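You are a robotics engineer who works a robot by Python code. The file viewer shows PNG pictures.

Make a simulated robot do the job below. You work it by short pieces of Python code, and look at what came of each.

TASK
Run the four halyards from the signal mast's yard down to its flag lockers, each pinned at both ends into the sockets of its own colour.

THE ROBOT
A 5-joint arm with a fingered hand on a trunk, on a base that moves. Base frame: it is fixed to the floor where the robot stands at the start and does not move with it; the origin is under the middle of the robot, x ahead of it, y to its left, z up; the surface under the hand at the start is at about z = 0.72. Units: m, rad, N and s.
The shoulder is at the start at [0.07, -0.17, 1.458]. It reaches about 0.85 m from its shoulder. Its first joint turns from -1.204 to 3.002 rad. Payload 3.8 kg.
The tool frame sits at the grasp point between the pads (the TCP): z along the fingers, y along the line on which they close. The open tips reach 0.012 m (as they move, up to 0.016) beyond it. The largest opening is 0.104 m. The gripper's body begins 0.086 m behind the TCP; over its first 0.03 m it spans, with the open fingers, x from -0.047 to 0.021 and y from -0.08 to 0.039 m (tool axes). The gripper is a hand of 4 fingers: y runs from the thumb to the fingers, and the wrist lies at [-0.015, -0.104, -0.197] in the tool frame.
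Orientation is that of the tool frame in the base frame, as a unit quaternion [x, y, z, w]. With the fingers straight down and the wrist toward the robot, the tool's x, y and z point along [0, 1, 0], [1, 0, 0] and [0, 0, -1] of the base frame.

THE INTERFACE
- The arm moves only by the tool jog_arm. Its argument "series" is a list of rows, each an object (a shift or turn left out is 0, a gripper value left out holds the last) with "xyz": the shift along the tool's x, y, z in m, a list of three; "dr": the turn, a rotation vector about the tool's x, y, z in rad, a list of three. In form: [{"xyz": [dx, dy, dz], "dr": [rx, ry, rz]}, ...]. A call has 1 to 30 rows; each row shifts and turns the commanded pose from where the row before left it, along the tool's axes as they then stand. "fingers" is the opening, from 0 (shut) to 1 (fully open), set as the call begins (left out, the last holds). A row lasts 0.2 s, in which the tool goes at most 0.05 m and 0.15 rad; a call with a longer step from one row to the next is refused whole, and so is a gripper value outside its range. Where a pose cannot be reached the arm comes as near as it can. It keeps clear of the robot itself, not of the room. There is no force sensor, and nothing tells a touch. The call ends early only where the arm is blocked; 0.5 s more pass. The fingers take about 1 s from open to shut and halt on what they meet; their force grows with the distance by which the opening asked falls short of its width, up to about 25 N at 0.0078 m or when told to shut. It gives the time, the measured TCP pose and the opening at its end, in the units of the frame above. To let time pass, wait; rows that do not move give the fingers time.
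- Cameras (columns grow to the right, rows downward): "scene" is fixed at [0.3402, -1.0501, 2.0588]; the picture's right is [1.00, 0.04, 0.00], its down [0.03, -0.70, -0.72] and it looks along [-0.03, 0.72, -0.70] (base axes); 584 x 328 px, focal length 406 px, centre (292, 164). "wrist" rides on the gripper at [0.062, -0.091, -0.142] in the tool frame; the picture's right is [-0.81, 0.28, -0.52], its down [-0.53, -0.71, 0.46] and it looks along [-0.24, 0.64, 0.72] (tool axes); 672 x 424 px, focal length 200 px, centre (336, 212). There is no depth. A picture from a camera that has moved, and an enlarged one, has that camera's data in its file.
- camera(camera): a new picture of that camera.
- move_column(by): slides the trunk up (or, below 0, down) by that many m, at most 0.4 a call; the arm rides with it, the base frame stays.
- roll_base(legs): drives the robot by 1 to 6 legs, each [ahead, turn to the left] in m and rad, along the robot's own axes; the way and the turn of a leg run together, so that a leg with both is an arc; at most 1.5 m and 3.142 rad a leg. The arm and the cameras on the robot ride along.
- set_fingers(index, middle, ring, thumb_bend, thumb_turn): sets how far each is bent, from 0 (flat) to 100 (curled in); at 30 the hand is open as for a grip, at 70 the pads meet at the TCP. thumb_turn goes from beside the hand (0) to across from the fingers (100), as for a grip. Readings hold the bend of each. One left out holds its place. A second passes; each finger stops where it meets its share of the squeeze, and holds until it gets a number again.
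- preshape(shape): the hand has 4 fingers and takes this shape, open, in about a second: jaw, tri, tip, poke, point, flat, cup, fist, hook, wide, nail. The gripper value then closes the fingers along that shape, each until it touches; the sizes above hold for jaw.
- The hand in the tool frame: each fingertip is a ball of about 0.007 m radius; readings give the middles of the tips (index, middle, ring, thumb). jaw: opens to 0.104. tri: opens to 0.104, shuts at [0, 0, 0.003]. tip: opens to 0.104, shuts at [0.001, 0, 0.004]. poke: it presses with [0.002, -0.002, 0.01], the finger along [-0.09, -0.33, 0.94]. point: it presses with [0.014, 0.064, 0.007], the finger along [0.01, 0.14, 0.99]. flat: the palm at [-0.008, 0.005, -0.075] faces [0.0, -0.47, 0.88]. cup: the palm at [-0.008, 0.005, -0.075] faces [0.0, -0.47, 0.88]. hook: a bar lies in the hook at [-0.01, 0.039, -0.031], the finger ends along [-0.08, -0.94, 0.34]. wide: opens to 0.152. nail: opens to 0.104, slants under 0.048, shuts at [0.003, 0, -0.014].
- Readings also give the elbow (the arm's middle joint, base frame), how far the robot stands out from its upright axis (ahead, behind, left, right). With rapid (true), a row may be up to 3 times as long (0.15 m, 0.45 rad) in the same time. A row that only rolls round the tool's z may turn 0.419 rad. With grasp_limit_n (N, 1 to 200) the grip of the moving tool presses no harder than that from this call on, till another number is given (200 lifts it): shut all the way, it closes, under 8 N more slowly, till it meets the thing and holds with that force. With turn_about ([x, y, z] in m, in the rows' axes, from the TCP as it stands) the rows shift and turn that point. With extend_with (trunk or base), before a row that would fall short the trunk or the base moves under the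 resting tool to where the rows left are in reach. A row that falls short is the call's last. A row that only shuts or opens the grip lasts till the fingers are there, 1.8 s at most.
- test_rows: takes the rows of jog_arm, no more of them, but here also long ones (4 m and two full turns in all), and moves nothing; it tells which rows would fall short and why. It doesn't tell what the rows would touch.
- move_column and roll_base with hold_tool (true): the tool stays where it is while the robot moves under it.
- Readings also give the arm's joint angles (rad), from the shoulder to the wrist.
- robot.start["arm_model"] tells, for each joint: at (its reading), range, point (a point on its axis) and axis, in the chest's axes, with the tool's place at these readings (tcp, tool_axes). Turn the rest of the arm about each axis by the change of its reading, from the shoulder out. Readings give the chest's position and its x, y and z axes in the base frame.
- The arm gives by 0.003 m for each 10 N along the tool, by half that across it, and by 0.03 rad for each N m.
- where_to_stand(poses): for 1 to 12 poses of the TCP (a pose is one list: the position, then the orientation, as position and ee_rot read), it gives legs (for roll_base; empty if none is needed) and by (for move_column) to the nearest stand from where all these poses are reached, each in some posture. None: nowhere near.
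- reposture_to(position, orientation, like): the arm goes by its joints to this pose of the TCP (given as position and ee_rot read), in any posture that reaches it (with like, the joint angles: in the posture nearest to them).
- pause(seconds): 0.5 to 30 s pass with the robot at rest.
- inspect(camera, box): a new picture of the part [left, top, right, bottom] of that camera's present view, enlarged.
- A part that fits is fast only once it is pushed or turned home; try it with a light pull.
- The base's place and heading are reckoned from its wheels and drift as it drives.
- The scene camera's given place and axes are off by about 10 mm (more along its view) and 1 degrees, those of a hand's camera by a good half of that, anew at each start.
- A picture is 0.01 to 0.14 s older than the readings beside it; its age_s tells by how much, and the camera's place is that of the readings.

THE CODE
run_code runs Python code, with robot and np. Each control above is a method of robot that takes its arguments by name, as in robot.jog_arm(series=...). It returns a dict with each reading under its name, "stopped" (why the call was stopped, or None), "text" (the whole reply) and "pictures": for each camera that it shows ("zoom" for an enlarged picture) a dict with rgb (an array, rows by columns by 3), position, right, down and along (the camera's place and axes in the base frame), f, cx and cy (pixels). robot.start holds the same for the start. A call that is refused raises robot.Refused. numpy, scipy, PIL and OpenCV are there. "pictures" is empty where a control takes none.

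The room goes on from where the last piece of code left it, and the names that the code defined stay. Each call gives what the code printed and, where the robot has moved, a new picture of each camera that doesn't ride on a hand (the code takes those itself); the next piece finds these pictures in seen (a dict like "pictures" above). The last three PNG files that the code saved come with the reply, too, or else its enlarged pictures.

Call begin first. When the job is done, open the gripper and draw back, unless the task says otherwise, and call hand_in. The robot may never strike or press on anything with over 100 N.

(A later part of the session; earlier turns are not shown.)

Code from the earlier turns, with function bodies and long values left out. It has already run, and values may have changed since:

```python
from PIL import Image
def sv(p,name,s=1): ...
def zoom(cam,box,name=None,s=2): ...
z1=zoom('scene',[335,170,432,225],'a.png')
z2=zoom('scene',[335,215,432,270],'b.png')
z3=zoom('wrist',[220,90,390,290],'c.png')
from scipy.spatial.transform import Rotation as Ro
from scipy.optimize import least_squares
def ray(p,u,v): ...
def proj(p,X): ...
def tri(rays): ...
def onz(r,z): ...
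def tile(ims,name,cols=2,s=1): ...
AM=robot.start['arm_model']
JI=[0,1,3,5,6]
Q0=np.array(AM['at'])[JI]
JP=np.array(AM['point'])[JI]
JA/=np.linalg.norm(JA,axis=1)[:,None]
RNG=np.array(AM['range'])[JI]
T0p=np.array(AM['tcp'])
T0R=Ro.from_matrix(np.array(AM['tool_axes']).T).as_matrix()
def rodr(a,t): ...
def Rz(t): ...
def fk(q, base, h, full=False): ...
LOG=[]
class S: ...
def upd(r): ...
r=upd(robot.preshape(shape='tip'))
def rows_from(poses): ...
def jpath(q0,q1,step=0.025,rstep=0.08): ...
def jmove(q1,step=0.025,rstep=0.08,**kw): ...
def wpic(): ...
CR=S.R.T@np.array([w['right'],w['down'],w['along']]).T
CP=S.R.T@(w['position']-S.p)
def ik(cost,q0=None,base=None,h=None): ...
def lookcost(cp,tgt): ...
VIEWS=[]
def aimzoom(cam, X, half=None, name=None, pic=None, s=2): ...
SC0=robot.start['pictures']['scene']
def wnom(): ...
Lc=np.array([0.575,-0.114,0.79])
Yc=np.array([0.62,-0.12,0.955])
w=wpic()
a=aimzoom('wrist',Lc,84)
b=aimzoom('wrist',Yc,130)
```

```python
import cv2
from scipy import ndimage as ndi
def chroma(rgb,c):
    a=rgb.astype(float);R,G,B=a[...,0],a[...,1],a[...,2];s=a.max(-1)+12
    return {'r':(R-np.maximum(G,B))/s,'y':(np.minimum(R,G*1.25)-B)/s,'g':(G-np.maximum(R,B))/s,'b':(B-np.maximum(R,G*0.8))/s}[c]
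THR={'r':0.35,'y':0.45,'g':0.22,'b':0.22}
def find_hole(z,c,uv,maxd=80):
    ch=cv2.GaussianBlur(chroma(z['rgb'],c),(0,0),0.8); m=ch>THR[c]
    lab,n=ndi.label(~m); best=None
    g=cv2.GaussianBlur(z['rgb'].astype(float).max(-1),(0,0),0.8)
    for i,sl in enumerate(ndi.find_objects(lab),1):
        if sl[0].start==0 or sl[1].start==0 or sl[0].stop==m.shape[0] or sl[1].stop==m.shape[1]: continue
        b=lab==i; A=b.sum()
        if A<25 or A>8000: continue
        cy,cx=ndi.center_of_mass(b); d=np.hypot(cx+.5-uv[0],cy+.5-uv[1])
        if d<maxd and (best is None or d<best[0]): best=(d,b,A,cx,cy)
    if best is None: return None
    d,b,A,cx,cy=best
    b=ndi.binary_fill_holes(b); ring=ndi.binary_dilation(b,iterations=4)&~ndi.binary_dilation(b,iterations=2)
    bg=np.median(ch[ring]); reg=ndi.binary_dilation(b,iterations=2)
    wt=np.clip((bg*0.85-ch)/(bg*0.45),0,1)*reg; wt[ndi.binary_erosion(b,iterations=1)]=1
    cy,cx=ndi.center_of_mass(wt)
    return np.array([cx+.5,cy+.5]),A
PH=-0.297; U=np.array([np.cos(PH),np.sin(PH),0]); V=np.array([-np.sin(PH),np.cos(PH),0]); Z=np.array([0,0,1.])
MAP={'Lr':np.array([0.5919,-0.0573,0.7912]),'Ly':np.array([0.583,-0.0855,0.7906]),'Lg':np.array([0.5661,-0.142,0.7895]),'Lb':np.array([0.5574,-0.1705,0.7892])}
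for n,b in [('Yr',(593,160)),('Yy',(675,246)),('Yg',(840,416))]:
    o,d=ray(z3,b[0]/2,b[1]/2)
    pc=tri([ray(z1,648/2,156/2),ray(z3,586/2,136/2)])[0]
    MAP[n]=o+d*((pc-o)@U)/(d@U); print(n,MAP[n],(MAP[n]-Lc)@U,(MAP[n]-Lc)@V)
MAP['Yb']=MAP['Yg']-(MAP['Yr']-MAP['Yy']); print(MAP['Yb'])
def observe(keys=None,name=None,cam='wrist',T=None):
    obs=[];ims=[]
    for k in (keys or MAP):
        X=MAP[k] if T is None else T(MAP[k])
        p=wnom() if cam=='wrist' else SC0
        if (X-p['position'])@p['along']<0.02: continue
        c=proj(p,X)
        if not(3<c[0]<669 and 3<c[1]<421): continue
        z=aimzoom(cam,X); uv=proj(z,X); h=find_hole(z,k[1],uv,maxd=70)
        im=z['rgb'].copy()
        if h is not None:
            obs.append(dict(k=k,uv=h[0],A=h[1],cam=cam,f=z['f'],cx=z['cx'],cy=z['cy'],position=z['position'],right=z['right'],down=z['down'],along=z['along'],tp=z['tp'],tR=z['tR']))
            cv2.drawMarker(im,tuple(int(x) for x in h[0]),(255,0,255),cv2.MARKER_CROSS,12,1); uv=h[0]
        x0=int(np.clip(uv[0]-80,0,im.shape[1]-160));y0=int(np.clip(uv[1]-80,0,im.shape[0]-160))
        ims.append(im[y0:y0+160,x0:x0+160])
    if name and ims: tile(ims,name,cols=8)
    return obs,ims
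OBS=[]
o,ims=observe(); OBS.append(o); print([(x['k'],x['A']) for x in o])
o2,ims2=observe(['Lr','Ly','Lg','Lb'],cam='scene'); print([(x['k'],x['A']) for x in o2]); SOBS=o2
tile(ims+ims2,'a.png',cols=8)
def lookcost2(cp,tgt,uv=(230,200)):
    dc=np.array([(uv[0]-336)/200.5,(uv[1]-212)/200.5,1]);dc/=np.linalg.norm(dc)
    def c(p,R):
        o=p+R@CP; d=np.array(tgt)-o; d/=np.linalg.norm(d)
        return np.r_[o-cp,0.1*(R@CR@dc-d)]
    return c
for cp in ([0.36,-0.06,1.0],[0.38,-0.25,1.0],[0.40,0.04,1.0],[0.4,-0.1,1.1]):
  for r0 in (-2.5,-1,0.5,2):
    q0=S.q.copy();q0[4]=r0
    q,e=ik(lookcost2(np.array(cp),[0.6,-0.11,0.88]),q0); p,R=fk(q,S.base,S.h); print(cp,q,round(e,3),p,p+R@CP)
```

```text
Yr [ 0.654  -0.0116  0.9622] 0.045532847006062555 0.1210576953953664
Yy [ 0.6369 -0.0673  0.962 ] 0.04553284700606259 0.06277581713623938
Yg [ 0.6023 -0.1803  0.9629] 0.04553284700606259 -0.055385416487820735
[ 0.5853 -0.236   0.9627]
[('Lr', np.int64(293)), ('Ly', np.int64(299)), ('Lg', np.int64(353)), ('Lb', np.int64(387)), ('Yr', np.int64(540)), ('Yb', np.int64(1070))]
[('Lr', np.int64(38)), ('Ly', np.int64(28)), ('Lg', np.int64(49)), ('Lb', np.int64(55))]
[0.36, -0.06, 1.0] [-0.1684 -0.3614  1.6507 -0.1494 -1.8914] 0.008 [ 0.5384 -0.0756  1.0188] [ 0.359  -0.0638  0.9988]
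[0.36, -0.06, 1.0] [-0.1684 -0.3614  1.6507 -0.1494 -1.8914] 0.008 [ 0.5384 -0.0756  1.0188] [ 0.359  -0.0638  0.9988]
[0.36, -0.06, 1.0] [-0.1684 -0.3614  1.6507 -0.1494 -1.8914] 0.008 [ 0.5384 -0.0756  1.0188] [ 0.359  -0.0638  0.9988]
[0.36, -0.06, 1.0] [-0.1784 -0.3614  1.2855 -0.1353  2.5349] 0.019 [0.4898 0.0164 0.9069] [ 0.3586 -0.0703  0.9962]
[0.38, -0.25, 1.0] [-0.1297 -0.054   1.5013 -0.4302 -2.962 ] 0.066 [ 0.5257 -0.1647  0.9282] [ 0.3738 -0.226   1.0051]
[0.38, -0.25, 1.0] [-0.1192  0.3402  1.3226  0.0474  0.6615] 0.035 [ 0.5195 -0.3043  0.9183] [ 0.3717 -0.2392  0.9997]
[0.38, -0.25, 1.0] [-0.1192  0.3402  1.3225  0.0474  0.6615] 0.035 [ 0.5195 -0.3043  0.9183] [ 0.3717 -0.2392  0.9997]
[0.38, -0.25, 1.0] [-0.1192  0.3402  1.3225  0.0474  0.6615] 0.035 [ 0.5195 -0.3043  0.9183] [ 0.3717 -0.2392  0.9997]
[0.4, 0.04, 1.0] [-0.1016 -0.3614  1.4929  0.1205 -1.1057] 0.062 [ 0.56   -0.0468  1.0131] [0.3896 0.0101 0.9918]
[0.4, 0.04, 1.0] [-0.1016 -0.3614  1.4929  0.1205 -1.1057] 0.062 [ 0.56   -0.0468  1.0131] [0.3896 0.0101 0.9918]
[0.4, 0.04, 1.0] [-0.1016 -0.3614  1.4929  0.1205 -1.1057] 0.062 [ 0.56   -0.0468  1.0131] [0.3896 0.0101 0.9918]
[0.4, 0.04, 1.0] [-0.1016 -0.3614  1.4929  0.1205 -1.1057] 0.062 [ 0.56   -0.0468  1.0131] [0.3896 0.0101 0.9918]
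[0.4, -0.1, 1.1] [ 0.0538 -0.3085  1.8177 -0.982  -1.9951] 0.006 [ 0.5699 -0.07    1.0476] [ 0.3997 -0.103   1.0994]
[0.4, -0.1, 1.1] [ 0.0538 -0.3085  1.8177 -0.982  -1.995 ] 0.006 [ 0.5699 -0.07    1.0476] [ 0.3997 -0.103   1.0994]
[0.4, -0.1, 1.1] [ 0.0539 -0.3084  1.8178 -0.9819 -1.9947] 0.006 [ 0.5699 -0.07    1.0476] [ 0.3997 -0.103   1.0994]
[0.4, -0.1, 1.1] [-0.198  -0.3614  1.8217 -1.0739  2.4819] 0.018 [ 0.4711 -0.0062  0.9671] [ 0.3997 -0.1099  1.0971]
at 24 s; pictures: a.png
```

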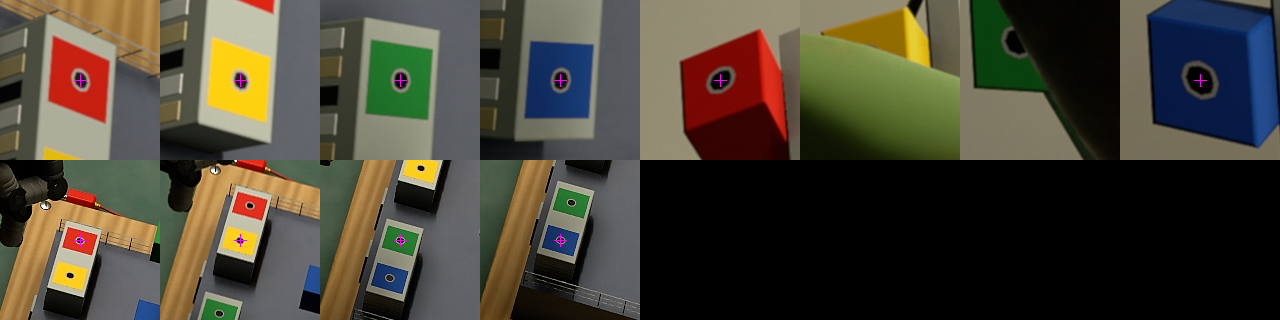

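```python
def M(X): X=np.array(X)-Lc*[1,1,0]; return np.array([X@U,X@V,X[...,2]]).T
def Wd(m): m=np.array(m); return Lc*[1,1,0]+m[...,0:1]*U+m[...,1:2]*V+m[...,2:3]*Z
w0=w # placeholder
w1=VIEWS[0][0]; w2=VIEWS[1][0]
def T(*pairs): 
    X,e=tri([ray(p,*uv) for p,uv in pairs]); return M(X),np.round(e,4)
h=lambda a,b:(a/2,b/2)
print('bow',*T((z3,h(477,717)),(w1,(245,228)),(w2,(201,232))))
print('stern1',*T((z3,h(30,468)),(w1,(220,95)),(w2,(165,17))))
print('stern2',*T((z3,h(100,422)),(w1,(244,98)),(w2,(204,38))))
print('boatmast',*T((z3,h(292,548)),(w2,(218,120))))
print('boatdome',*T((z3,h(316,586)),(w2,(204,135))))
print('brass1',*T((z3,h(312,313)),(w2,(289,94))))
print('brass2',*T((z3,h(456,285)),(w2,(324,130))))
print('antL',*T((z3,h(621,77)),(w2,(451,104)),(w1,(423,114))))
print('antR',*T((w2,(475,336)),(w1,(423,312))))
print('uyardL',*T((z3,h(724,116)),(w2,(474,138)),(w1,(440,145))))
print('mast top',M([0.6483,-0.135,1.0895]))
print('disc',*T((z3,h(860,215)),(z1,h(715,345))))
print('mastfoot',*T((z3,h(660,497)),(z2,h(543,368))))
print('deckcorner',*T((z3,h(647,648)),(z2,h(213,475))))
wS=dict(position=np.array([0.284,-0.091,1.2406]),right=np.array([0.2784,-0.8115,0.5137]),down=np.array([-0.7102,-0.5341,-0.4587]),along=np.array([0.6467,-0.2371,-0.725]),f=200.5,cx=336,cy=212)
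print('case',*T((wS,h(160,192)),(SC0,(345,151))),*T((wS,h(297,182)),(SC0,(368,156))))
for n,a in [('caseb1',(342,170)),('caseb2',(365,176)),('tabFR',(285,285)),('tabBR',(432,327)),('tabFL',(352,119)),('tabBL',(452,140)),('pl1',(384,148)),('pl2',(410,147)),('pl3',(428,197)),('pl4',(400,198)),('yel1',(307,274)),('yel2',(370,294)),('blue2',(411,293)),('g1',(441,173)),('g2',(437,209))]:
    print(n,M(onz(ray(SC0,*a),0.722)))
print('red',M([0.8283,-0.0408,0.7282]),M([0.6083,0.0288,0.7287]),'blue',M([0.8056,-0.091,0.7266]),'scr',M([0.5816,0.0185,0.732]),M([0.7262,-0.0262,0.7333]),M([0.5061,-0.2286,0.7273]))
print('wall',M(tri([ray(wS,*h(810,733)),ray(wS,*h(810,733))][:1]+[(np.array([0,0,0.]),np.array([1.,0,0]))])[0]),M(onz(ray(wS,*h(783,737)),0)),M(onz(ray(wS,*h(688,630)),0)),M(onz(ray(wS,*h(755,845)),0)))
print('base',onz(ray(w1,160,240),0.25),onz(ray(w1,160,240),0.2))
a=zoom('scene',[150,200,380,328],'a.png')
b=zoom('scene',[320,185,417,240],'b.png')
```

```text
bow [-0.1103 -0.0298  0.7577] [0.0051 0.0032 0.0022]
stern1 [-0.1768  0.2022  0.7571] [0.0014 0.0016 0.0004]
stern2 [-0.1396  0.2114  0.7579] [0.0029 0.0035 0.0011]
boatmast [-0.128   0.086   0.8009] [0.0036 0.0036]
boatdome [-0.1364  0.0622  0.8045] [0.0013 0.0013]
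brass1 [-0.0144  0.2161  0.7661] [0.0011 0.0011]
brass2 [0.0804 0.1985 0.7636] [0.0026 0.0026]
antL [0.0678 0.1412 0.9911] [0.0033 0.0013 0.0024]
antR [ 0.0611 -0.1205  0.9929] [0. 0.]
uyardL [0.0789 0.0916 1.0097] [0.0044 0.0021 0.0023]
mast top [0.0762 0.0014 1.0895]
disc [0.0767 0.0023 1.0264] [0.0046 0.0046]
mastfoot [ 0.0719 -0.0107  0.7685] [0.0062 0.0062]
deckcorner [-0.0158 -0.0791  0.7621] [0.0083 0.0083]
case [-0.1696  0.3545  0.8674] [0.0037 0.0037] [-0.0684  0.3607  0.8613] [0.0021 0.0021]
caseb1 [-0.1765  0.3764  0.722 ]
caseb2 [-0.0671  0.3736  0.722 ]
tabFR [-0.2241 -0.2654  0.722 ]
tabBR [ 0.2931 -0.2465  0.722 ]
tabFL [-0.2224  0.7695  0.722 ]
tabBL [0.2931 0.7693 0.722 ]
pl1 [-0.0194  0.5948  0.722 ]
pl2 [0.1006 0.6451 0.722 ]
pl3 [0.2194 0.3392 0.722 ]
pl4 [0.1049 0.2926 0.722 ]
yel1 [-0.1627 -0.1963  0.722 ]
yel2 [ 0.0733 -0.1977  0.722 ]
blue2 [ 0.2103 -0.1452  0.722 ]
g1 [0.2605 0.5099 0.722 ]
g2 [0.2626 0.2827 0.722 ]
red [0.2208 0.1441 0.7282] [-0.0099  0.1463  0.7287] blue [0.2138 0.0895 0.7266] scr [-0.0325  0.1286  0.732 ] [0.1189 0.1282 0.7333] [-0.0323 -0.1297  0.7273]
wall [-0.0991 -0.2584  0.3418] [ 0.2677 -1.1056  0.    ] [ 0.2947 -0.6363  0.    ] [-0.0108 -1.1181  0.    ]
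base [ 0.2777 -0.0963  0.25  ] [ 0.271 -0.096  0.2  ]
at 24 s; pictures: a.png, b.png
```

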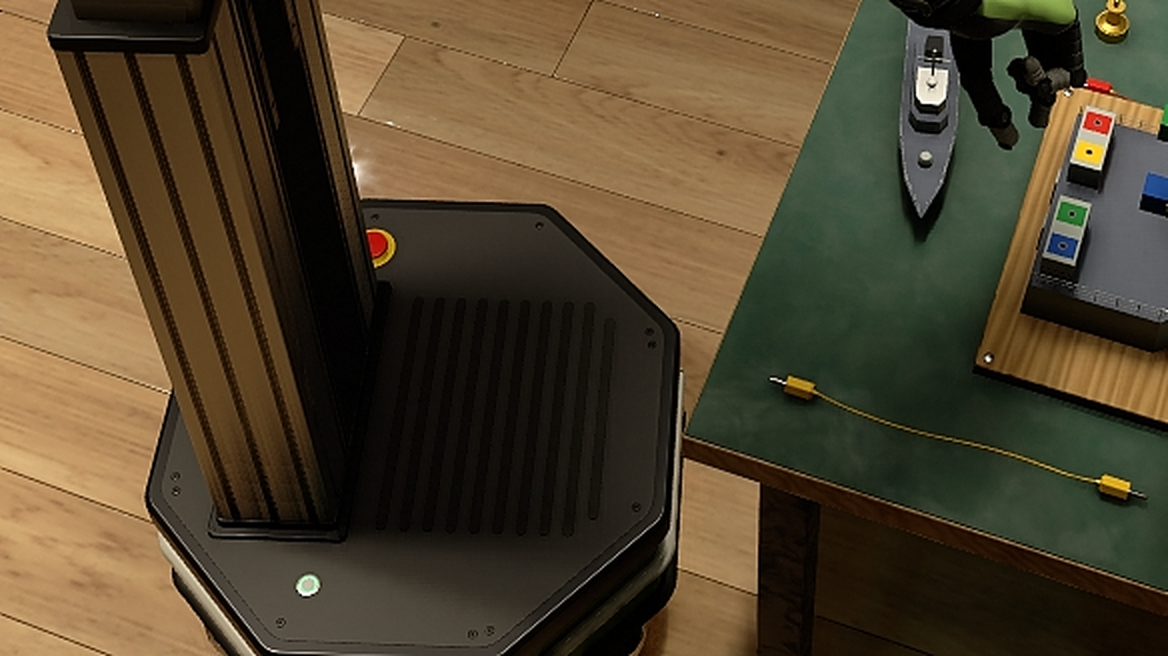

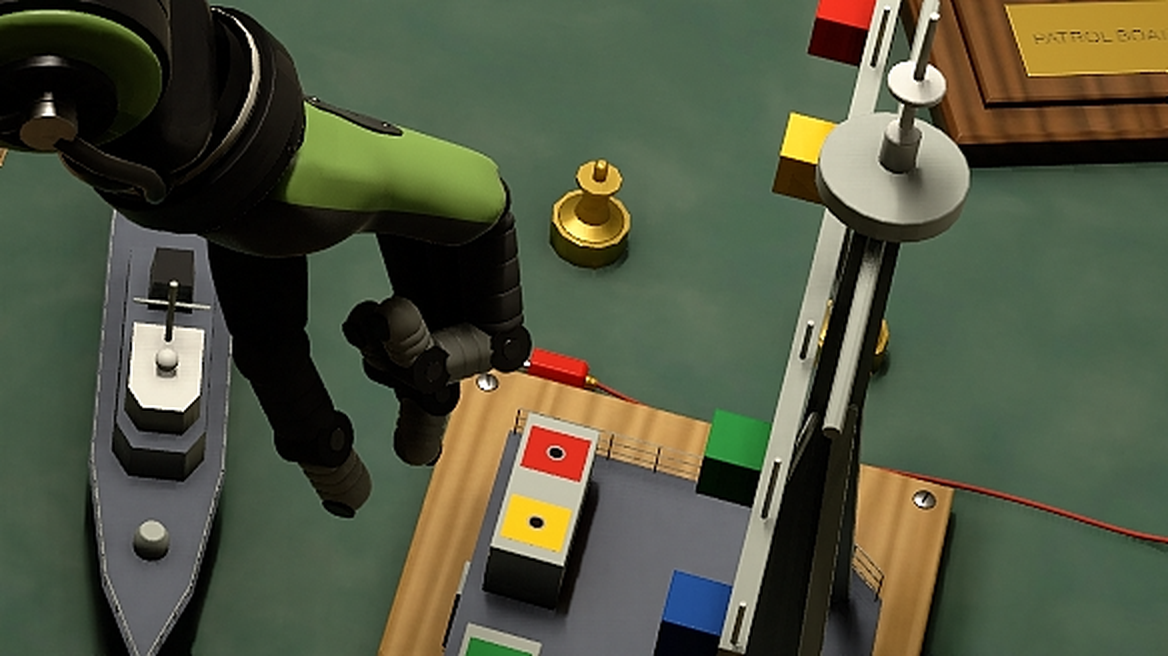

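```python
def seg(a,b,ra,rb,n): return [list(np.array(a)+(np.array(b)-np.array(a))*t)+[ra+(rb-ra)*t] for t in np.linspace(0,1,n)]
def hand_spheres(wd=0.016):
    e=(wd-0.014)/2
    I=[(0,0.014+e,0.004),(0.003,0.027+e*.8,-0.011),(0.008,0.043+e*.4,-0.035),(0.012,0.03,-0.08)]
    Tb=[(0,-0.014-e,0.004),(0,-0.031-e*.75,-0.017),(0,-0.043-e*.4,-0.05),(0,-0.045,-0.10)]
    s=seg(I[0],I[1],.007,.008,3)+seg(I[1],I[2],.008,.009,3)[1:]+seg(I[2],I[3],.009,.011,4)[1:]
    s+=seg(Tb[0],Tb[1],.007,.009,3)+seg(Tb[1],Tb[2],.009,.012,3)[1:]+seg(Tb[2],Tb[3],.012,.017,3)[1:]
    s+=[[-0.009,0.032,-0.03,.009],[-0.009,0.005,-0.03,.009],[-0.03,0.03,-0.033,.009],[-0.027,0.003,-0.036,.009],[-0.033,0.03,-0.06,.011],[-0.01,0.03,-0.06,.011]]
    s+=[[-0.012,0.008,-0.095,.033],[-0.012,-0.025,-0.112,.036],[-0.015,-0.06,-0.14,.043],[-0.015,-0.104,-0.197,.052],[0.062,-0.091,-0.143,.022]]
    return np.array(s)
BOX={'table':([-0.225,-0.268,0.69],[0.30,0.772,0.722]),'wall':([0.305,-2,0],[1,2,3]),'board':([-0.045,-0.142,0.72],[0.132,0.142,0.733]),
'deck':([-0.02,-0.088,0.72],[0.112,0.088,0.768]),'railR':([-0.018,-0.088,0.76],[0.112,-0.082,0.777]),'railL':([-0.018,0.082,0.76],[0.112,0.088,0.777]),
'lockL':([-0.013,0.016,0.76],[0.012,0.074,0.79]),'lockR':([-0.013,-0.074,0.76],[0.012,-0.016,0.79]),
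'yard':([0.06,-0.135,0.965],[0.072,0.141,0.98]),'case':([-0.18,0.355,0.72],[-0.06,0.72,0.87]),'plinth':([-0.02,0.29,0.72],[0.22,0.65,0.745])}
for c,vv in zip('rygb',(0.12,0.06,-0.06,-0.12)): BOX['Y'+c]=([0.044,vv-0.011,0.95],[0.066,vv+0.011,0.975])
CAP={'mast':([0.08,0,0.76],[0.078,0,1.02],0.013),'mtop':([0.077,0,1.02],[0.077,0,1.09],0.009),'disc':([0.077,0,1.02],[0.077,0,1.026],0.023),'uyard':([0.079,-0.09,1.01],[0.079,0.09,1.01],0.005),
'legR':([0.105,-0.05,0.76],[0.08,0,0.93],0.005),'legL':([0.105,0.05,0.76],[0.08,0,0.93],0.005),
'boat':([-0.114,-0.012,0.74],[-0.157,0.195,0.74],0.024),'boatsup':([-0.13,0.05,0.77],[-0.14,0.11,0.77],0.02),'boatmast':([-0.132,0.084,0.78],[-0.132,0.084,0.815],0.014),
'br1':([-0.014,0.216,0.73],[-0.014,0.216,0.755],0.014),'br2':([0.08,0.199,0.73],[0.08,0.199,0.755],0.014)}
for vv in (-0.125,-0.08,-0.04,0.04,0.08,0.135): CAP['ant%.2f'%vv]=([0.066,vv,0.97],[0.066,vv,1.0],0.003)
def sdf(P,skip=()):
    names=[k for k in BOX if k not in skip]; lo=np.array([BOX[k][0] for k in names]);hi=np.array([BOX[k][1] for k in names])
    d=np.maximum(lo[None]-P[:,None],P[:,None]-hi[None]); D=np.linalg.norm(np.maximum(d,0),axis=2)+np.minimum(d.max(2),0)
    n2=[k for k in CAP if k not in skip]; a=np.array([CAP[k][0] for k in n2]);b=np.array([CAP[k][1] for k in n2]);r=np.array([CAP[k][2] for k in n2])
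    ab=b-a; t=np.clip(((P[:,None]-a[None])*ab[None]).sum(2)/(ab*ab).sum(1),0,1)
    D2=np.linalg.norm(P[:,None]-a[None]-t[...,None]*ab[None],axis=2)-r
    return np.c_[D,D2],names+n2
# world correction for odometry drift: true = DR@odo + DT
DR=np.eye(3); DT=np.zeros(3)
def o2w(X): return np.array(X)@DR.T+DT
def w2o(X): return (np.array(X)-DT)@DR
def body(q,base,h,wd=0.016):
    p,R,pts=fk(q,base,h,True); H=hand_spheres(wd)
    arm=np.array(seg(pts[3],pts[2],.045,.058,7)[1:]+seg(pts[2],pts[1],.058,.065,5)[1:])
    return np.r_[H[:,:3]@R.T+p,arm[:,:3]],np.r_[H[:,3],arm[:,3]]
def clear(q,base=None,h=None,wd=0.016,skip=(),odo=True):
    base=S.base if base is None else base; h=S.h if h is None else h
    P,r=body(q,base,h,wd); D,n=sdf(M(o2w(P) if odo else P),skip); D=D-r[:,None]; i,j=np.unravel_index(D.argmin(),D.shape)
    return round(float(D[i,j]),4),n[j],int(i)
def pathclear(q0,q1,wd=0.016,n=25,**kw):
    return min(clear(np.array(q0)+(np.array(q1)-np.array(q0))*t,wd=wd,**kw) for t in np.linspace(0,1,n))
def overlay(z,P,r,name):
    im=cv2.resize(z['rgb'],None,fx=2,fy=2,interpolation=cv2.INTER_CUBIC)
    for X,rr in zip(P,r):
        c=proj(z,X)*2; d=(X-z['position'])@z['along']; cv2.circle(im,(int(c[0]),int(c[1])),max(1,int(2*z['f']*rr/d)),(255,0,255),1)
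    Image.fromarray(im).save(name)
b=zoom('scene',[300,170,410,235]); overlay(b,*body(S.q,S.base,S.h),'a.png')
tg=[[-0.1684,-0.3,1.6507,-0.2,-1.8914],[-0.2,-0.3,1.55,-0.2,-0.9],[-0.1192,0.3402,1.3226,0.0474,0.6615],[-0.15,0.0,1.45,-0.2,1.5],[-0.1784,-0.33,1.2855,-0.1353,2.5349],[-0.198,-0.33,1.8217,-1.0739,2.4819],[-0.1,-0.1,1.7,-0.9,0.3]]
q=S.q
for t in tg: print(t,fk(t,S.base,S.h)[0],pathclear(q,t)); q=t
```

```text
[-0.1684, -0.3, 1.6507, -0.2, -1.8914] [ 0.5346 -0.0943  1.0036] (0.0613, 'Yg', 17)
[-0.2, -0.3, 1.55, -0.2, -0.9] [ 0.4933 -0.0516  0.9224] (0.0822, 'Yy', 0)
[-0.1192, 0.3402, 1.3226, 0.0474, 0.6615] [ 0.5196 -0.3042  0.9183] (0.0409, 'Yb', 4)
[-0.15, 0.0, 1.45, -0.2, 1.5] [ 0.517  -0.1327  0.9246] (0.0399, 'Yb', 3)
[-0.1784, -0.33, 1.2855, -0.1353, 2.5349] [0.4888 0.0016 0.9013] (0.0294, 'boatmast', 4)
[-0.198, -0.33, 1.8217, -1.0739, 2.4819] [ 0.4701 -0.0189  0.9623] (0.0294, 'boatmast', 4)
[-0.1, -0.1, 1.7, -0.9, 0.3] [ 0.4711 -0.0937  0.9135] (0.1036, 'Yg', 4)
at 24 s; pictures: a.png
```

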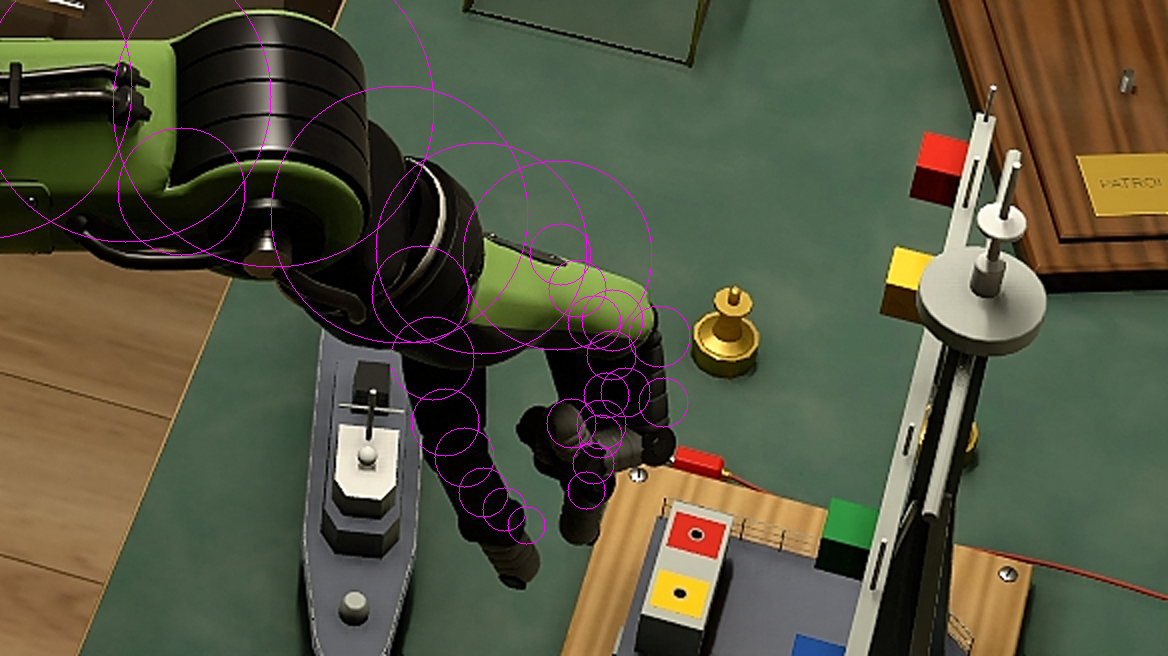

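```python
tg=[[-0.1684,-0.3,1.6507,-0.2,-1.8914],[-0.2,-0.3,1.55,-0.2,-0.9],[-0.14,0.3402,1.3226,0.0474,0.6615],[-0.18,0.0,1.47,-0.2,1.5],[-0.1784,-0.33,1.37,-0.1353,2.5349],[-0.198,-0.33,1.8217,-1.0739,2.4819],[-0.1,-0.1,1.7,-0.9,0.3]]
allims=[];ws=[];HS=[]
for t in tg:
    c=pathclear(S.q,t); print(c); assert c[0]>0.03
    jmove(t); o,ims=observe(); OBS.append(o); allims+=ims+[ims[0]*0]*(8-len(ims)); ws.append(wpic()); HS.append((aimzoom('scene',S.p),S.p.copy(),S.R.copy(),S.tips.copy()))
tile(allims,'a.png',cols=8); tile([x['rgb'] for x in ws],'b.png',cols=3,s=0.8); tile([x[0]['rgb'] for x in HS],'c.png',cols=3)
```

```text
(0.0613, 'Yg', 17)
clock: 25.3
position: [0.5321, -0.1095, 0.9351]
ee_rot: [0.284, 0.875, -0.153, 0.362]
width: 0.014
shape: tip
bend: [64.0, 93.0, 95.0, 65.0, 100.0]
fingertips: [[0.0007, 0.0142, 0.0041], [-0.0094, -0.0039, -0.0475], [-0.0256, -0.007, -0.0556], [0.0, -0.0158, 0.003]]
joint angles: [-0.038, -0.178, 0.0, 1.59, 0.0, -0.618, -1.321]
elbow: [0.0853, -0.1071, 1.1231]
out of reach, approached as far as the arm can: row 7 (row 7: the arm would meet the robot's body; short by 0.008 m and 0.07 rad)
joints allow a turn about the tool's z of: [0.0, 0.0]
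trunk travel left (down, up): [-0.91, 0.03]
robot x, 
q err [ 0.1304  0.122  -0.0607 -0.418   0.5704] h 1.458
(0.0712, 'Yy', 17)
clock: 25.6
position: [0.5323, -0.1096, 0.9347]
ee_rot: [0.284, 0.875, -0.153, 0.361]
width: 0.014
shape: tip
bend: [64.0, 93.0, 95.0, 65.0, 100.0]
fingertips: [[0.0007, 0.0142, 0.0041], [-0.0094, -0.0039, -0.0475], [-0.0256, -0.007, -0.0556], [0.0, -0.0158, 0.003]]
joint angles: [-0.038, -0.178, 0.0, 1.588, 0.0, -0.62, -1.321]
elbow: [0.0853, -0.1071, 1.1231]
out of reach, approached as far as the arm can: row 1 (row 1: the arm would meet the robot's body; short by 0.009 m and 0.07 rad)
joints allow a turn about the tool's z of: [0.0, 0.0]
trunk travel left (down, up): [-0.91, 0.03]
robot x, 
q err [ 0.162  0.122  0.038 -0.42  -0.421] h 1.458
(0.0354, 'Yb', 4)
q err [-0.001   0.0038  0.0034 -0.0024 -0.0015] h 1.458
(0.0514, 'Yb', 4)
q err [ 0.    -0.003  0.003 -0.001  0.003] h 1.458
(0.0572, 'boatmast', 19)
clock: 36.2
position: [0.5071, -0.0657, 0.9299]
ee_rot: [0.716, -0.095, 0.537, -0.436]
width: 0.014
shape: tip
bend: [64.0, 93.0, 95.0, 65.0, 100.0]
fingertips: [[0.0007, 0.0142, 0.0041], [-0.0094, -0.0039, -0.0475], [-0.0256, -0.007, -0.0556], [0.0, -0.0158, 0.003]]
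joint angles: [-0.18, -0.176, 0.0, 1.417, 0.0, -0.164, 2.051]
elbow: [0.041, -0.1109, 1.1232]
out of reach, approached as far as the arm can: row 10 (row 10: the arm would meet the robot's body; short by 0.007 m and 0.087 rad)
joints allow a turn about the tool's z of: [0.0, 0.0]
trunk travel left (down, up): [-0.91, 0.03]
robot x
q err [-0.0016  0.154   0.047  -0.0287 -0.4839] h 1.458
(0.0816, 'boatmast', 17)
clock: 36.4
position: [0.5071, -0.0659, 0.9299]
ee_rot: [0.716, -0.095, 0.537, -0.436]
width: 0.014
shape: tip
bend: [64.0, 93.0, 95.0, 65.0, 100.0]
fingertips: [[0.0007, 0.0142, 0.0041], [-0.0094, -0.0039, -0.0475], [-0.0256, -0.007, -0.0556], [0.0, -0.0158, 0.003]]
joint angles: [-0.18, -0.176, 0.0, 1.417, 0.0, -0.166, 2.049]
elbow: [0.041, -0.1109, 1.1232]
out of reach, approached as far as the arm can: row 1 (row 1: the arm would meet the robot's body; short by 0.005 m and 0.07 rad)
joints allow a turn about the tool's z of: [0.0, 0.0]
trunk travel left (down, up): [-0.91, 0.03]
robot x, y
q err [ 0.018   0.154  -0.4047  0.9079 -0.4329] h 1.458
(0.0916, 'boatmast', 17)
q err [ 0.004  0.001 -0.002 -0.002 -0.002] h 1.458
at 42 s; pictures: scene, a.png, b.png, c.png
```

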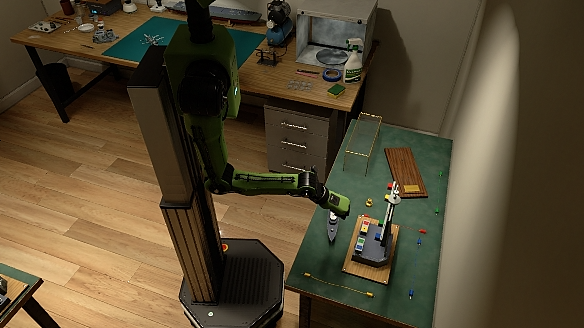

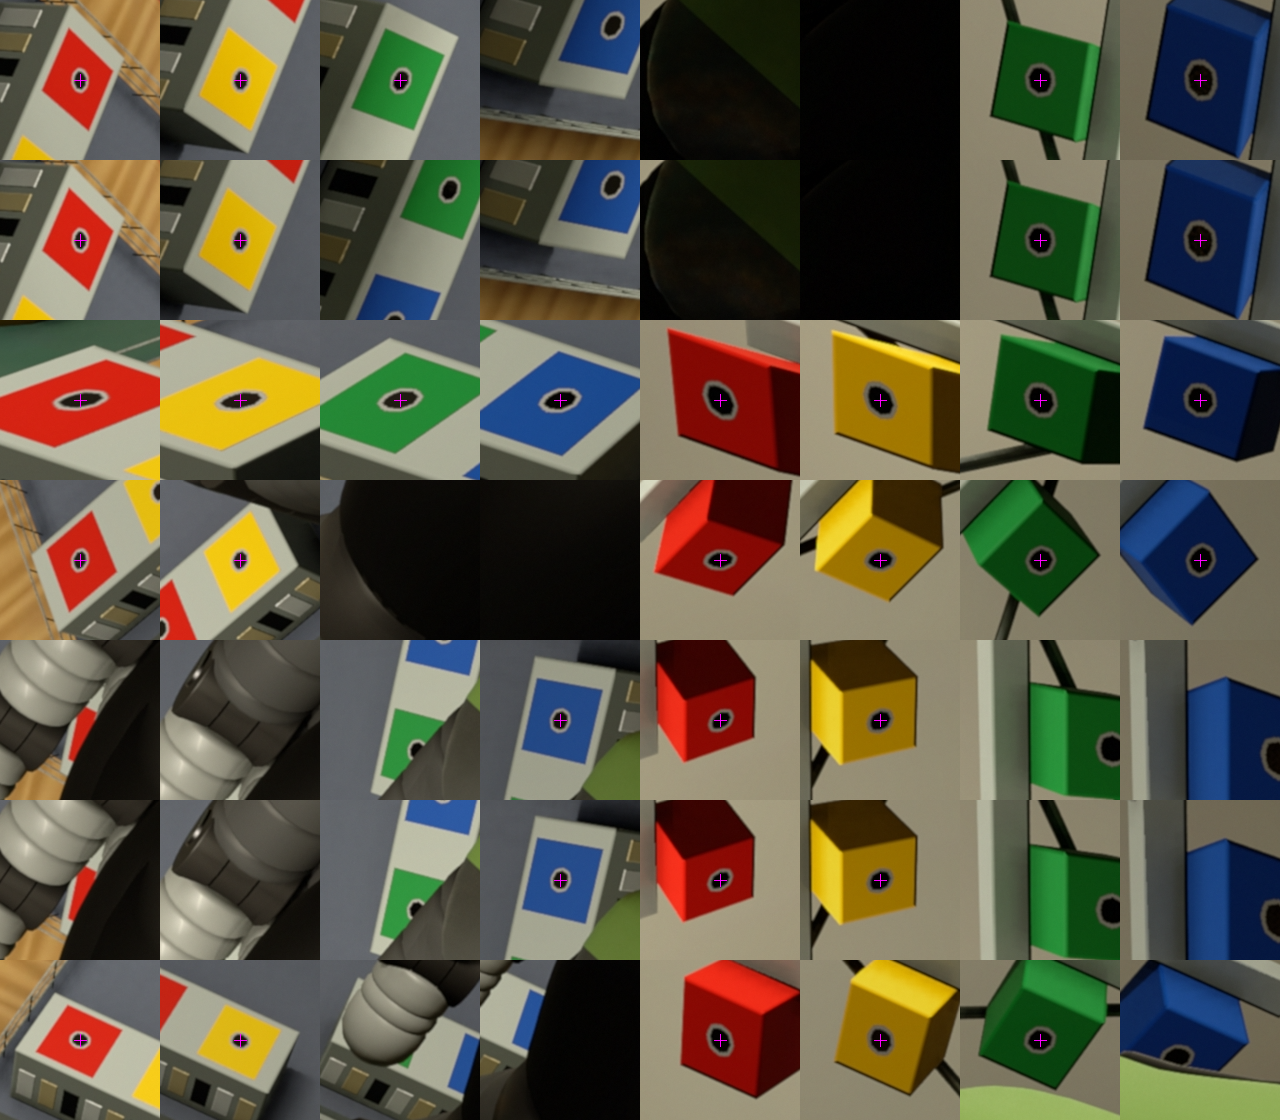

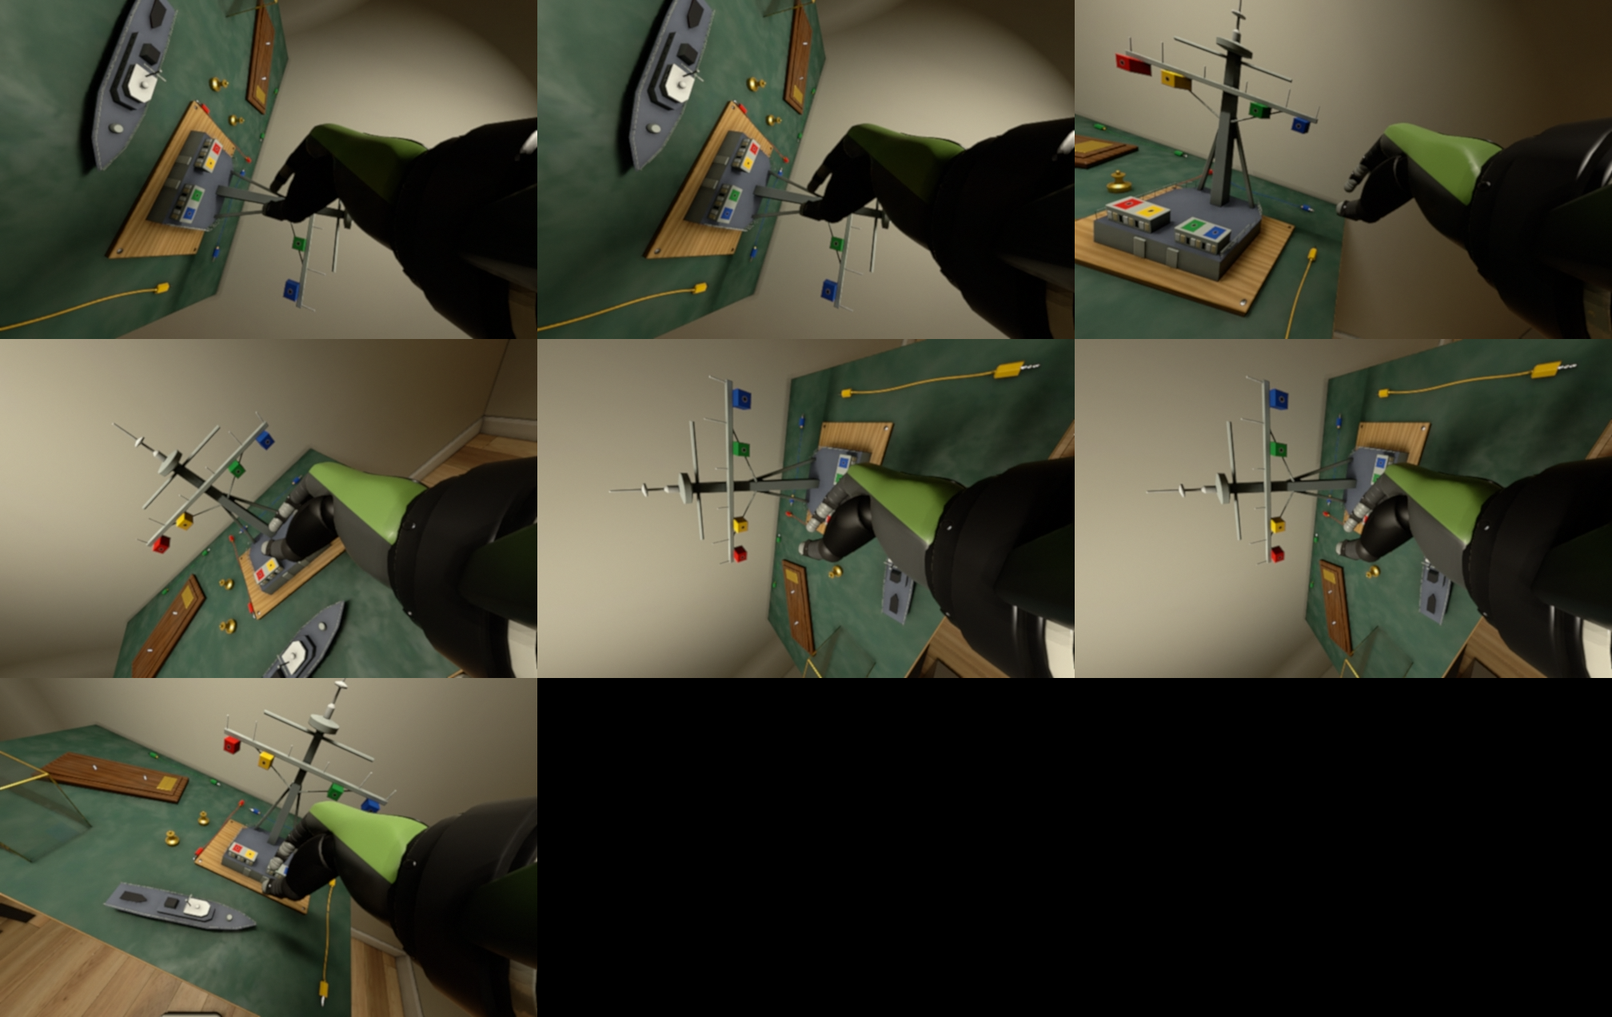

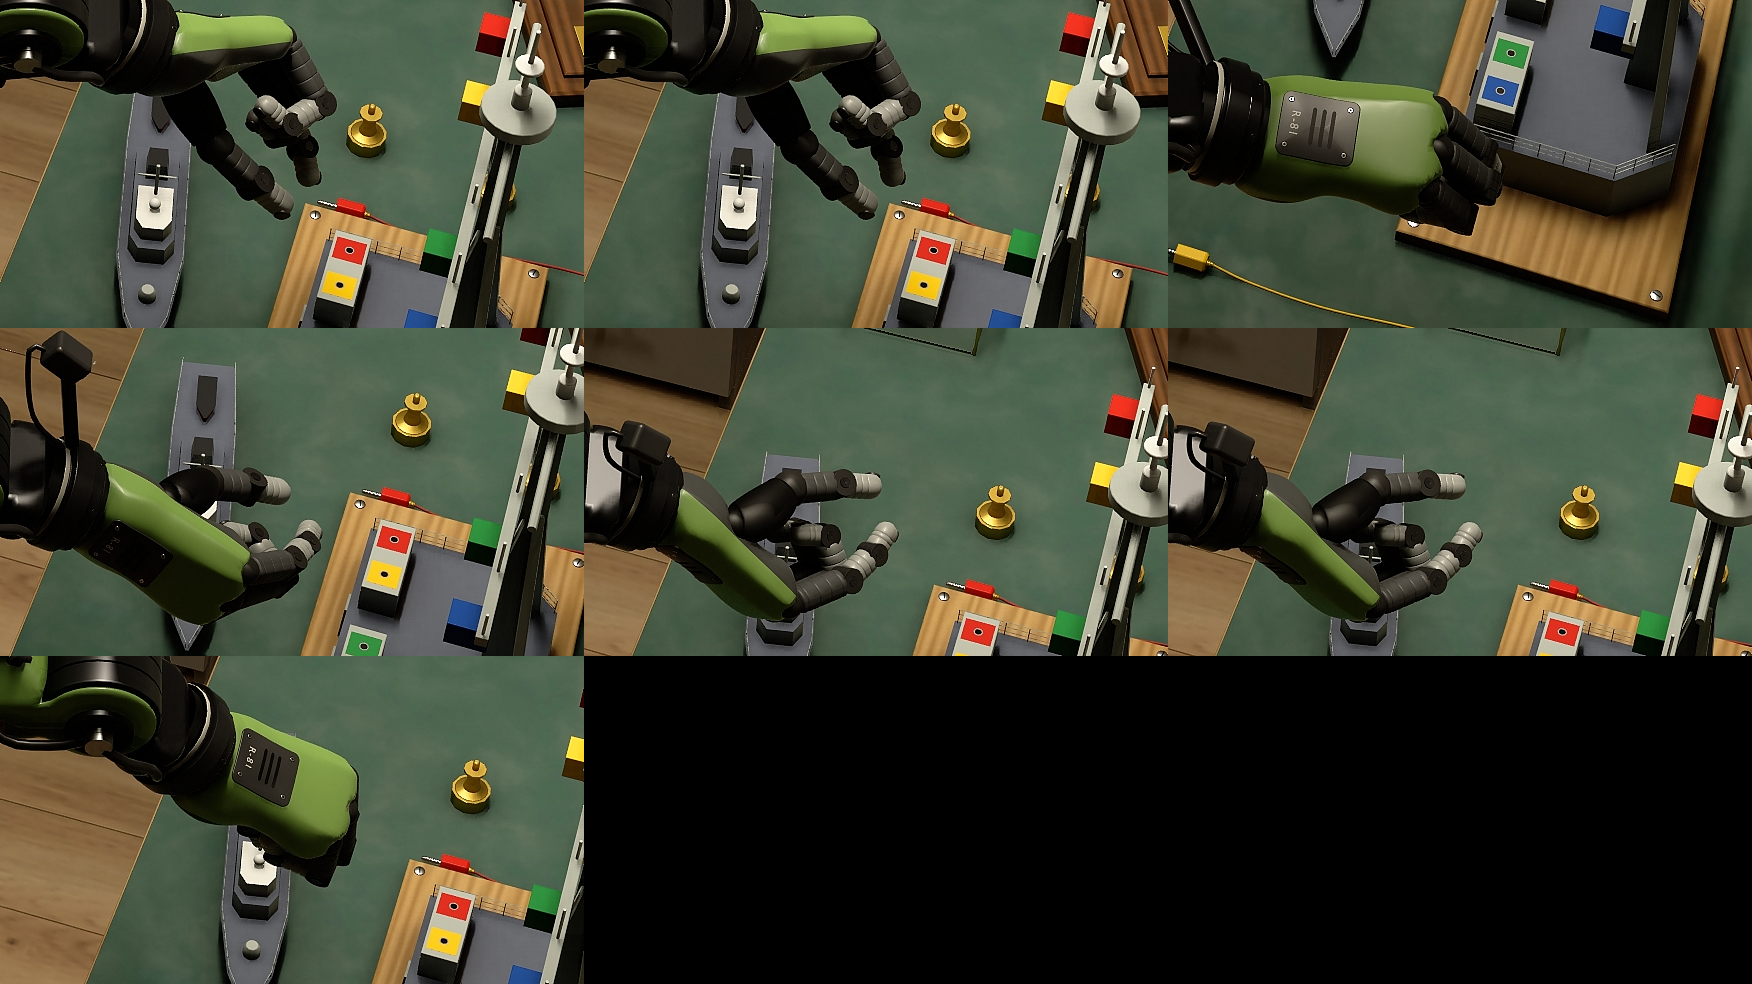

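```python
for o in OBS:
    x=o[0]; Rc=np.array([x['right'],x['down'],x['along']]).T
    print(x['tR'].T@(x['position']-x['tp']), Ro.from_matrix(CR.T@x['tR'].T@Rc).as_rotvec(), x['f'])
KEYS=list(MAP)
def camRT(x):
    Rc=Ro.from_matrix(np.array([x['right'],x['down'],x['along']]).T).as_matrix(); return Rc,np.array(x['position'])
def BA(OBS,sp=0.0004,sr=0.0015,fitf=False):
    n=len(OBS)
    def res(v):
        dR=Ro.from_rotvec(v[:3]).as_matrix(); dt=v[3:6]; fs=1+v[6]; P=v[7:7+24].reshape(8,3); E=v[31:].reshape(n,6); out=[v[:3]/0.012,v[3:6]/0.008,[v[6]/(0.01 if fitf else 1e-5)]]
        for o,e in zip(OBS,E):
            out.append(e[:3]/sp); out.append(e[3:]/sr); Re=Ro.from_rotvec(e[3:]).as_matrix()
            for x in o:
                Rc,t=camRT(x); t2=x['tp']+Re@(t+Rc@dt-x['tp'])+e[:3]; R2=Re@Rc@dR
                d=R2.T@(P[KEYS.index(x['k'])]-t2); uv=np.array([x['cx'],x['cy']])+fs*x['f']*d[:2]/d[2]
                out.append((uv-x['uv'])/0.7)
        return np.concatenate(out)
    v0=np.r_[np.zeros(7),np.array([MAP[k] for k in KEYS]).ravel(),np.zeros(6*n)]
    s=least_squares(res,v0,x_scale=1e-3); C=np.linalg.inv(s.jac.T@s.jac)
    return s,np.sqrt(np.diag(C))
for ff in (True,False):
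    s,sd=BA(OBS,fitf=ff); print('cost',2*s.cost,len(s.fun)-len(s.x),'mount',s.x[:7],sd[:7]); print(M(s.x[7:31].reshape(8,3))); print(sd[7:13]); print(s.x[31:].reshape(-1,6)*1000)
```

```text
[ 0.0617 -0.0922 -0.142 ] [0.0006 0.0012 0.0018] 1203.2
[ 0.063  -0.0914 -0.1418] [ 0.0033  0.0045 -0.0006] 1197.6
[ 0.063  -0.0914 -0.1418] [ 0.0032  0.0051 -0.0002] 1197.6
[ 0.0627 -0.0906 -0.1409] [-0.0001 -0.0003  0.0014] 1197.6
[ 0.0615 -0.0906 -0.143 ] [0.0023 0.0007 0.0008] 1197.6
[ 0.0627 -0.0913 -0.1432] [0.0021 0.0029 0.0009] 1197.6
[ 0.0626 -0.0912 -0.1431] [0.002  0.0032 0.0005] 1197.6
[ 0.0629 -0.0901 -0.1432] [0.002  0.0001 0.002 ] 1197.6
cost 21.987145324013717 56 mount [ 0.0009 -0.0043  0.0028 -0.0035  0.0021 -0.0094  0.0061] [0.0015 0.0011 0.0025 0.0004 0.0005 0.0016 0.0055]
[[-0.0048  0.0674  0.7926]
 [-0.005   0.0377  0.7926]
 [-0.0054 -0.022   0.7926]
 [-0.0058 -0.0519  0.7926]
 [ 0.0433  0.1272  0.9591]
 [ 0.0428  0.0674  0.9592]
 [ 0.0418 -0.0521  0.9593]
 [ 0.041  -0.1118  0.9595]]
[0.0012 0.0003 0.0012 0.0012 0.0003 0.0011]
[[ 0.2747  0.5192  0.0903  2.2123 -0.5949  0.0244]
 [ 0.0676 -0.2376 -0.3261  0.3361 -0.0384 -0.29  ]
 [ 0.0282 -0.2523 -0.3623  0.3134  0.0613 -0.3829]
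 [-0.5412 -0.0775  0.552   1.2252  0.5496  0.3338]
 [-0.1112  0.0822 -0.1256 -0.955   0.7047  0.4328]
 [ 0.2381  0.155  -0.0718 -1.2563 -0.4732  1.3262]
 [ 0.2272  0.0752  0.0071 -0.2563 -0.4299  0.5388]
 [-0.1834 -0.2643  0.2365 -0.2253 -0.2475 -0.3429]]
cost 23.236846210784694 56 mount [ 0.001  -0.0045  0.003  -0.0034  0.0021 -0.008   0.    ] [0.0015 0.0011 0.0025 0.0004 0.0005 0.001  0.    ]
[[-0.0049  0.0675  0.7926]
 [-0.0051  0.0377  0.7926]
 [-0.0056 -0.0221  0.7927]
 [-0.006  -0.052   0.7928]
 [ 0.0432  0.1271  0.9592]
 [ 0.0427  0.0674  0.9593]
 [ 0.0418 -0.0521  0.9594]
 [ 0.0411 -0.1119  0.9595]]
[0.0012 0.0003 0.0012 0.0012 0.0003 0.0011]
[[ 0.2373  0.5304  0.1078  2.0224 -0.5142 -0.0063]
 [ 0.0632 -0.2415 -0.3038  0.6261 -0.1327 -0.3736]
 [ 0.0211 -0.25   -0.3391  0.6281 -0.0608 -0.4934]
 [-0.6505 -0.0792  0.5617  1.4607  0.5529  0.648 ]
 [-0.0302  0.056  -0.1229 -1.2902  0.6631  0.5291]
 [ 0.2844  0.1624 -0.1041 -1.2975 -0.4409  1.3585]
 [ 0.2733  0.0826 -0.0251 -0.2975 -0.3984  0.5707]
 [-0.1986 -0.2606  0.2255 -0.3824 -0.1484 -0.2466]]
at 42 s; pictures: none, as the robot has not moved
```

```python
s,sd=BA(OBS,fitf=False)
dRw=Ro.from_rotvec(s.x[:3]).as_matrix(); dtw=s.x[3:6].copy()
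for k,P in zip(KEYS,s.x[7:31].reshape(8,3)): MAP[k]=P.copy()
Lc=np.mean([MAP[k] for k in KEYS[:4]],0); dv=(MAP['Yr']-MAP['Yb'])+(MAP['Yy']-MAP['Yg'])+(MAP['Lr']-MAP['Lb']); PH=np.arctan2(dv[1],dv[0])-np.pi/2
U=np.array([np.cos(PH),np.sin(PH),0]); V=np.array([-np.sin(PH),np.cos(PH),0]); print(Lc,PH); print(M(np.array([MAP[k] for k in KEYS])))
def cal(p):
    # calibrated wrist picture (odometry frame)
    Rc,t=camRT(p); R2=Rc@dRw; q=dict(p); q.update(position=t+Rc@dtw,right=R2[:,0],down=R2[:,1],along=R2[:,2]); return q
cps=[];crs=[]
for x in [o[0] for o in OBS]+[w1,w2]:
    Rc,t=camRT(x); cps.append(x['tR'].T@(t-x['tp'])); crs.append(x['tR'].T@Rc)
CP=np.mean(cps,0); CR=Ro.from_matrix(np.array(crs)).mean().as_matrix(); print(CP,CR,np.std(cps,0))
E=np.array([np.r_[l[0]-fk(l[2],l[3],l[4])[0],Ro.from_matrix(l[1]@fk(l[2],l[3],l[4])[1].T).as_rotvec()] for l in LOG]); print(E*1000)
for x in ws:
    l=[l for l in LOG if np.allclose(l[0],x['tp'])][-1]; p,R=fk(l[2],l[3],l[4]); Rc,t=camRT(x); print((t-p-R@CP)*1000,Ro.from_matrix(Rc@(R@CR).T).as_rotvec()*1000,l[3],l[4])
ya=Wd([-0.157,-0.204,0.73]); yb=Wd([0.078,-0.205,0.73])
A=[aimzoom('wrist',ya),aimzoom('wrist',Wd([-0.005,0.139,0.73])),aimzoom('scene',ya,24),aimzoom('scene',yb,24)]
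tile([a['rgb'] for a in A],'a.png')
```

```text
[ 0.5721 -0.105   0.7927] -0.30551327174978526
[[-0.      0.0597  0.7926]
 [ 0.      0.0299  0.7926]
 [ 0.0001 -0.0298  0.7927]
 [-0.0001 -0.0598  0.7928]
 [ 0.0476  0.1198  0.9592]
 [ 0.0476  0.06    0.9593]
 [ 0.0477 -0.0595  0.9594]
 [ 0.0476 -0.1192  0.9595]]
[ 0.0626 -0.0912 -0.1422] [[-0.8097 -0.5334 -0.2447]
 [ 0.2746 -0.7128  0.6454]
 [-0.5187  0.4554  0.7236]] [0.0007 0.0007 0.0009]
[[-1.2307 -0.21   -0.7264  0.124  -2.6763  0.1873]
 [-1.2931 -1.6219  0.0119  3.2347  0.412  -2.57  ]
 [-0.8367 -0.3643 -0.395  -1.5589  1.9616  2.1626]
 [-1.8721 -0.6666 -0.5119  0.3198  4.6742 -1.3308]
 [-1.5022 -0.5864  0.2863  0.8547  2.4873 -2.3445]
 [-0.789  -0.1551  0.7742  0.5943 -4.1671  1.0164]
 [-0.6357  0.0627  0.0199  1.654  -1.2017 -0.0488]
 [-0.2515 -0.4037  0.2284  2.2403 -1.3487 -1.0345]
 [-0.1724 -0.3464  0.669   3.9354 -3.2075 -2.3271]
 [-1.6318 -0.9258 -1.2413  1.129   0.4214 -0.6181]]
[-1.7724 -0.6585 -0.231 ] [-0.1726  2.4133  0.8484] [0.001  0.0008 0.    ] 1.458
[-1.5193 -0.457   0.1002] [ 0.8099 -0.3913 -0.2791] [0.0015 0.0004 0.    ] 1.458
[-0.0386 -0.2048 -0.4959] [ 2.4108 -2.0157  2.3335] [0.0014 0.0007 0.    ] 1.458
[-1.5438 -1.1174 -0.9218] [ 1.8    -2.5563  0.3325] [0.0013 0.0006 0.    ] 1.458
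[-1.3517 -1.0436  0.1719] [ 1.9314 -0.4342 -1.1975] [0.0012 0.0008 0.    ] 1.458
[-1.4614 -1.0202  0.1821] [ 3.4031 -2.0787 -2.1015] [0.0013 0.0004 0.    ] 1.458
[-0.5116 -1.2197 -0.0733] [ 3.3341  0.4034 -0.277 ] [0.0012 0.0006 0.    ] 1.458
at 42 s; pictures: a.png
```

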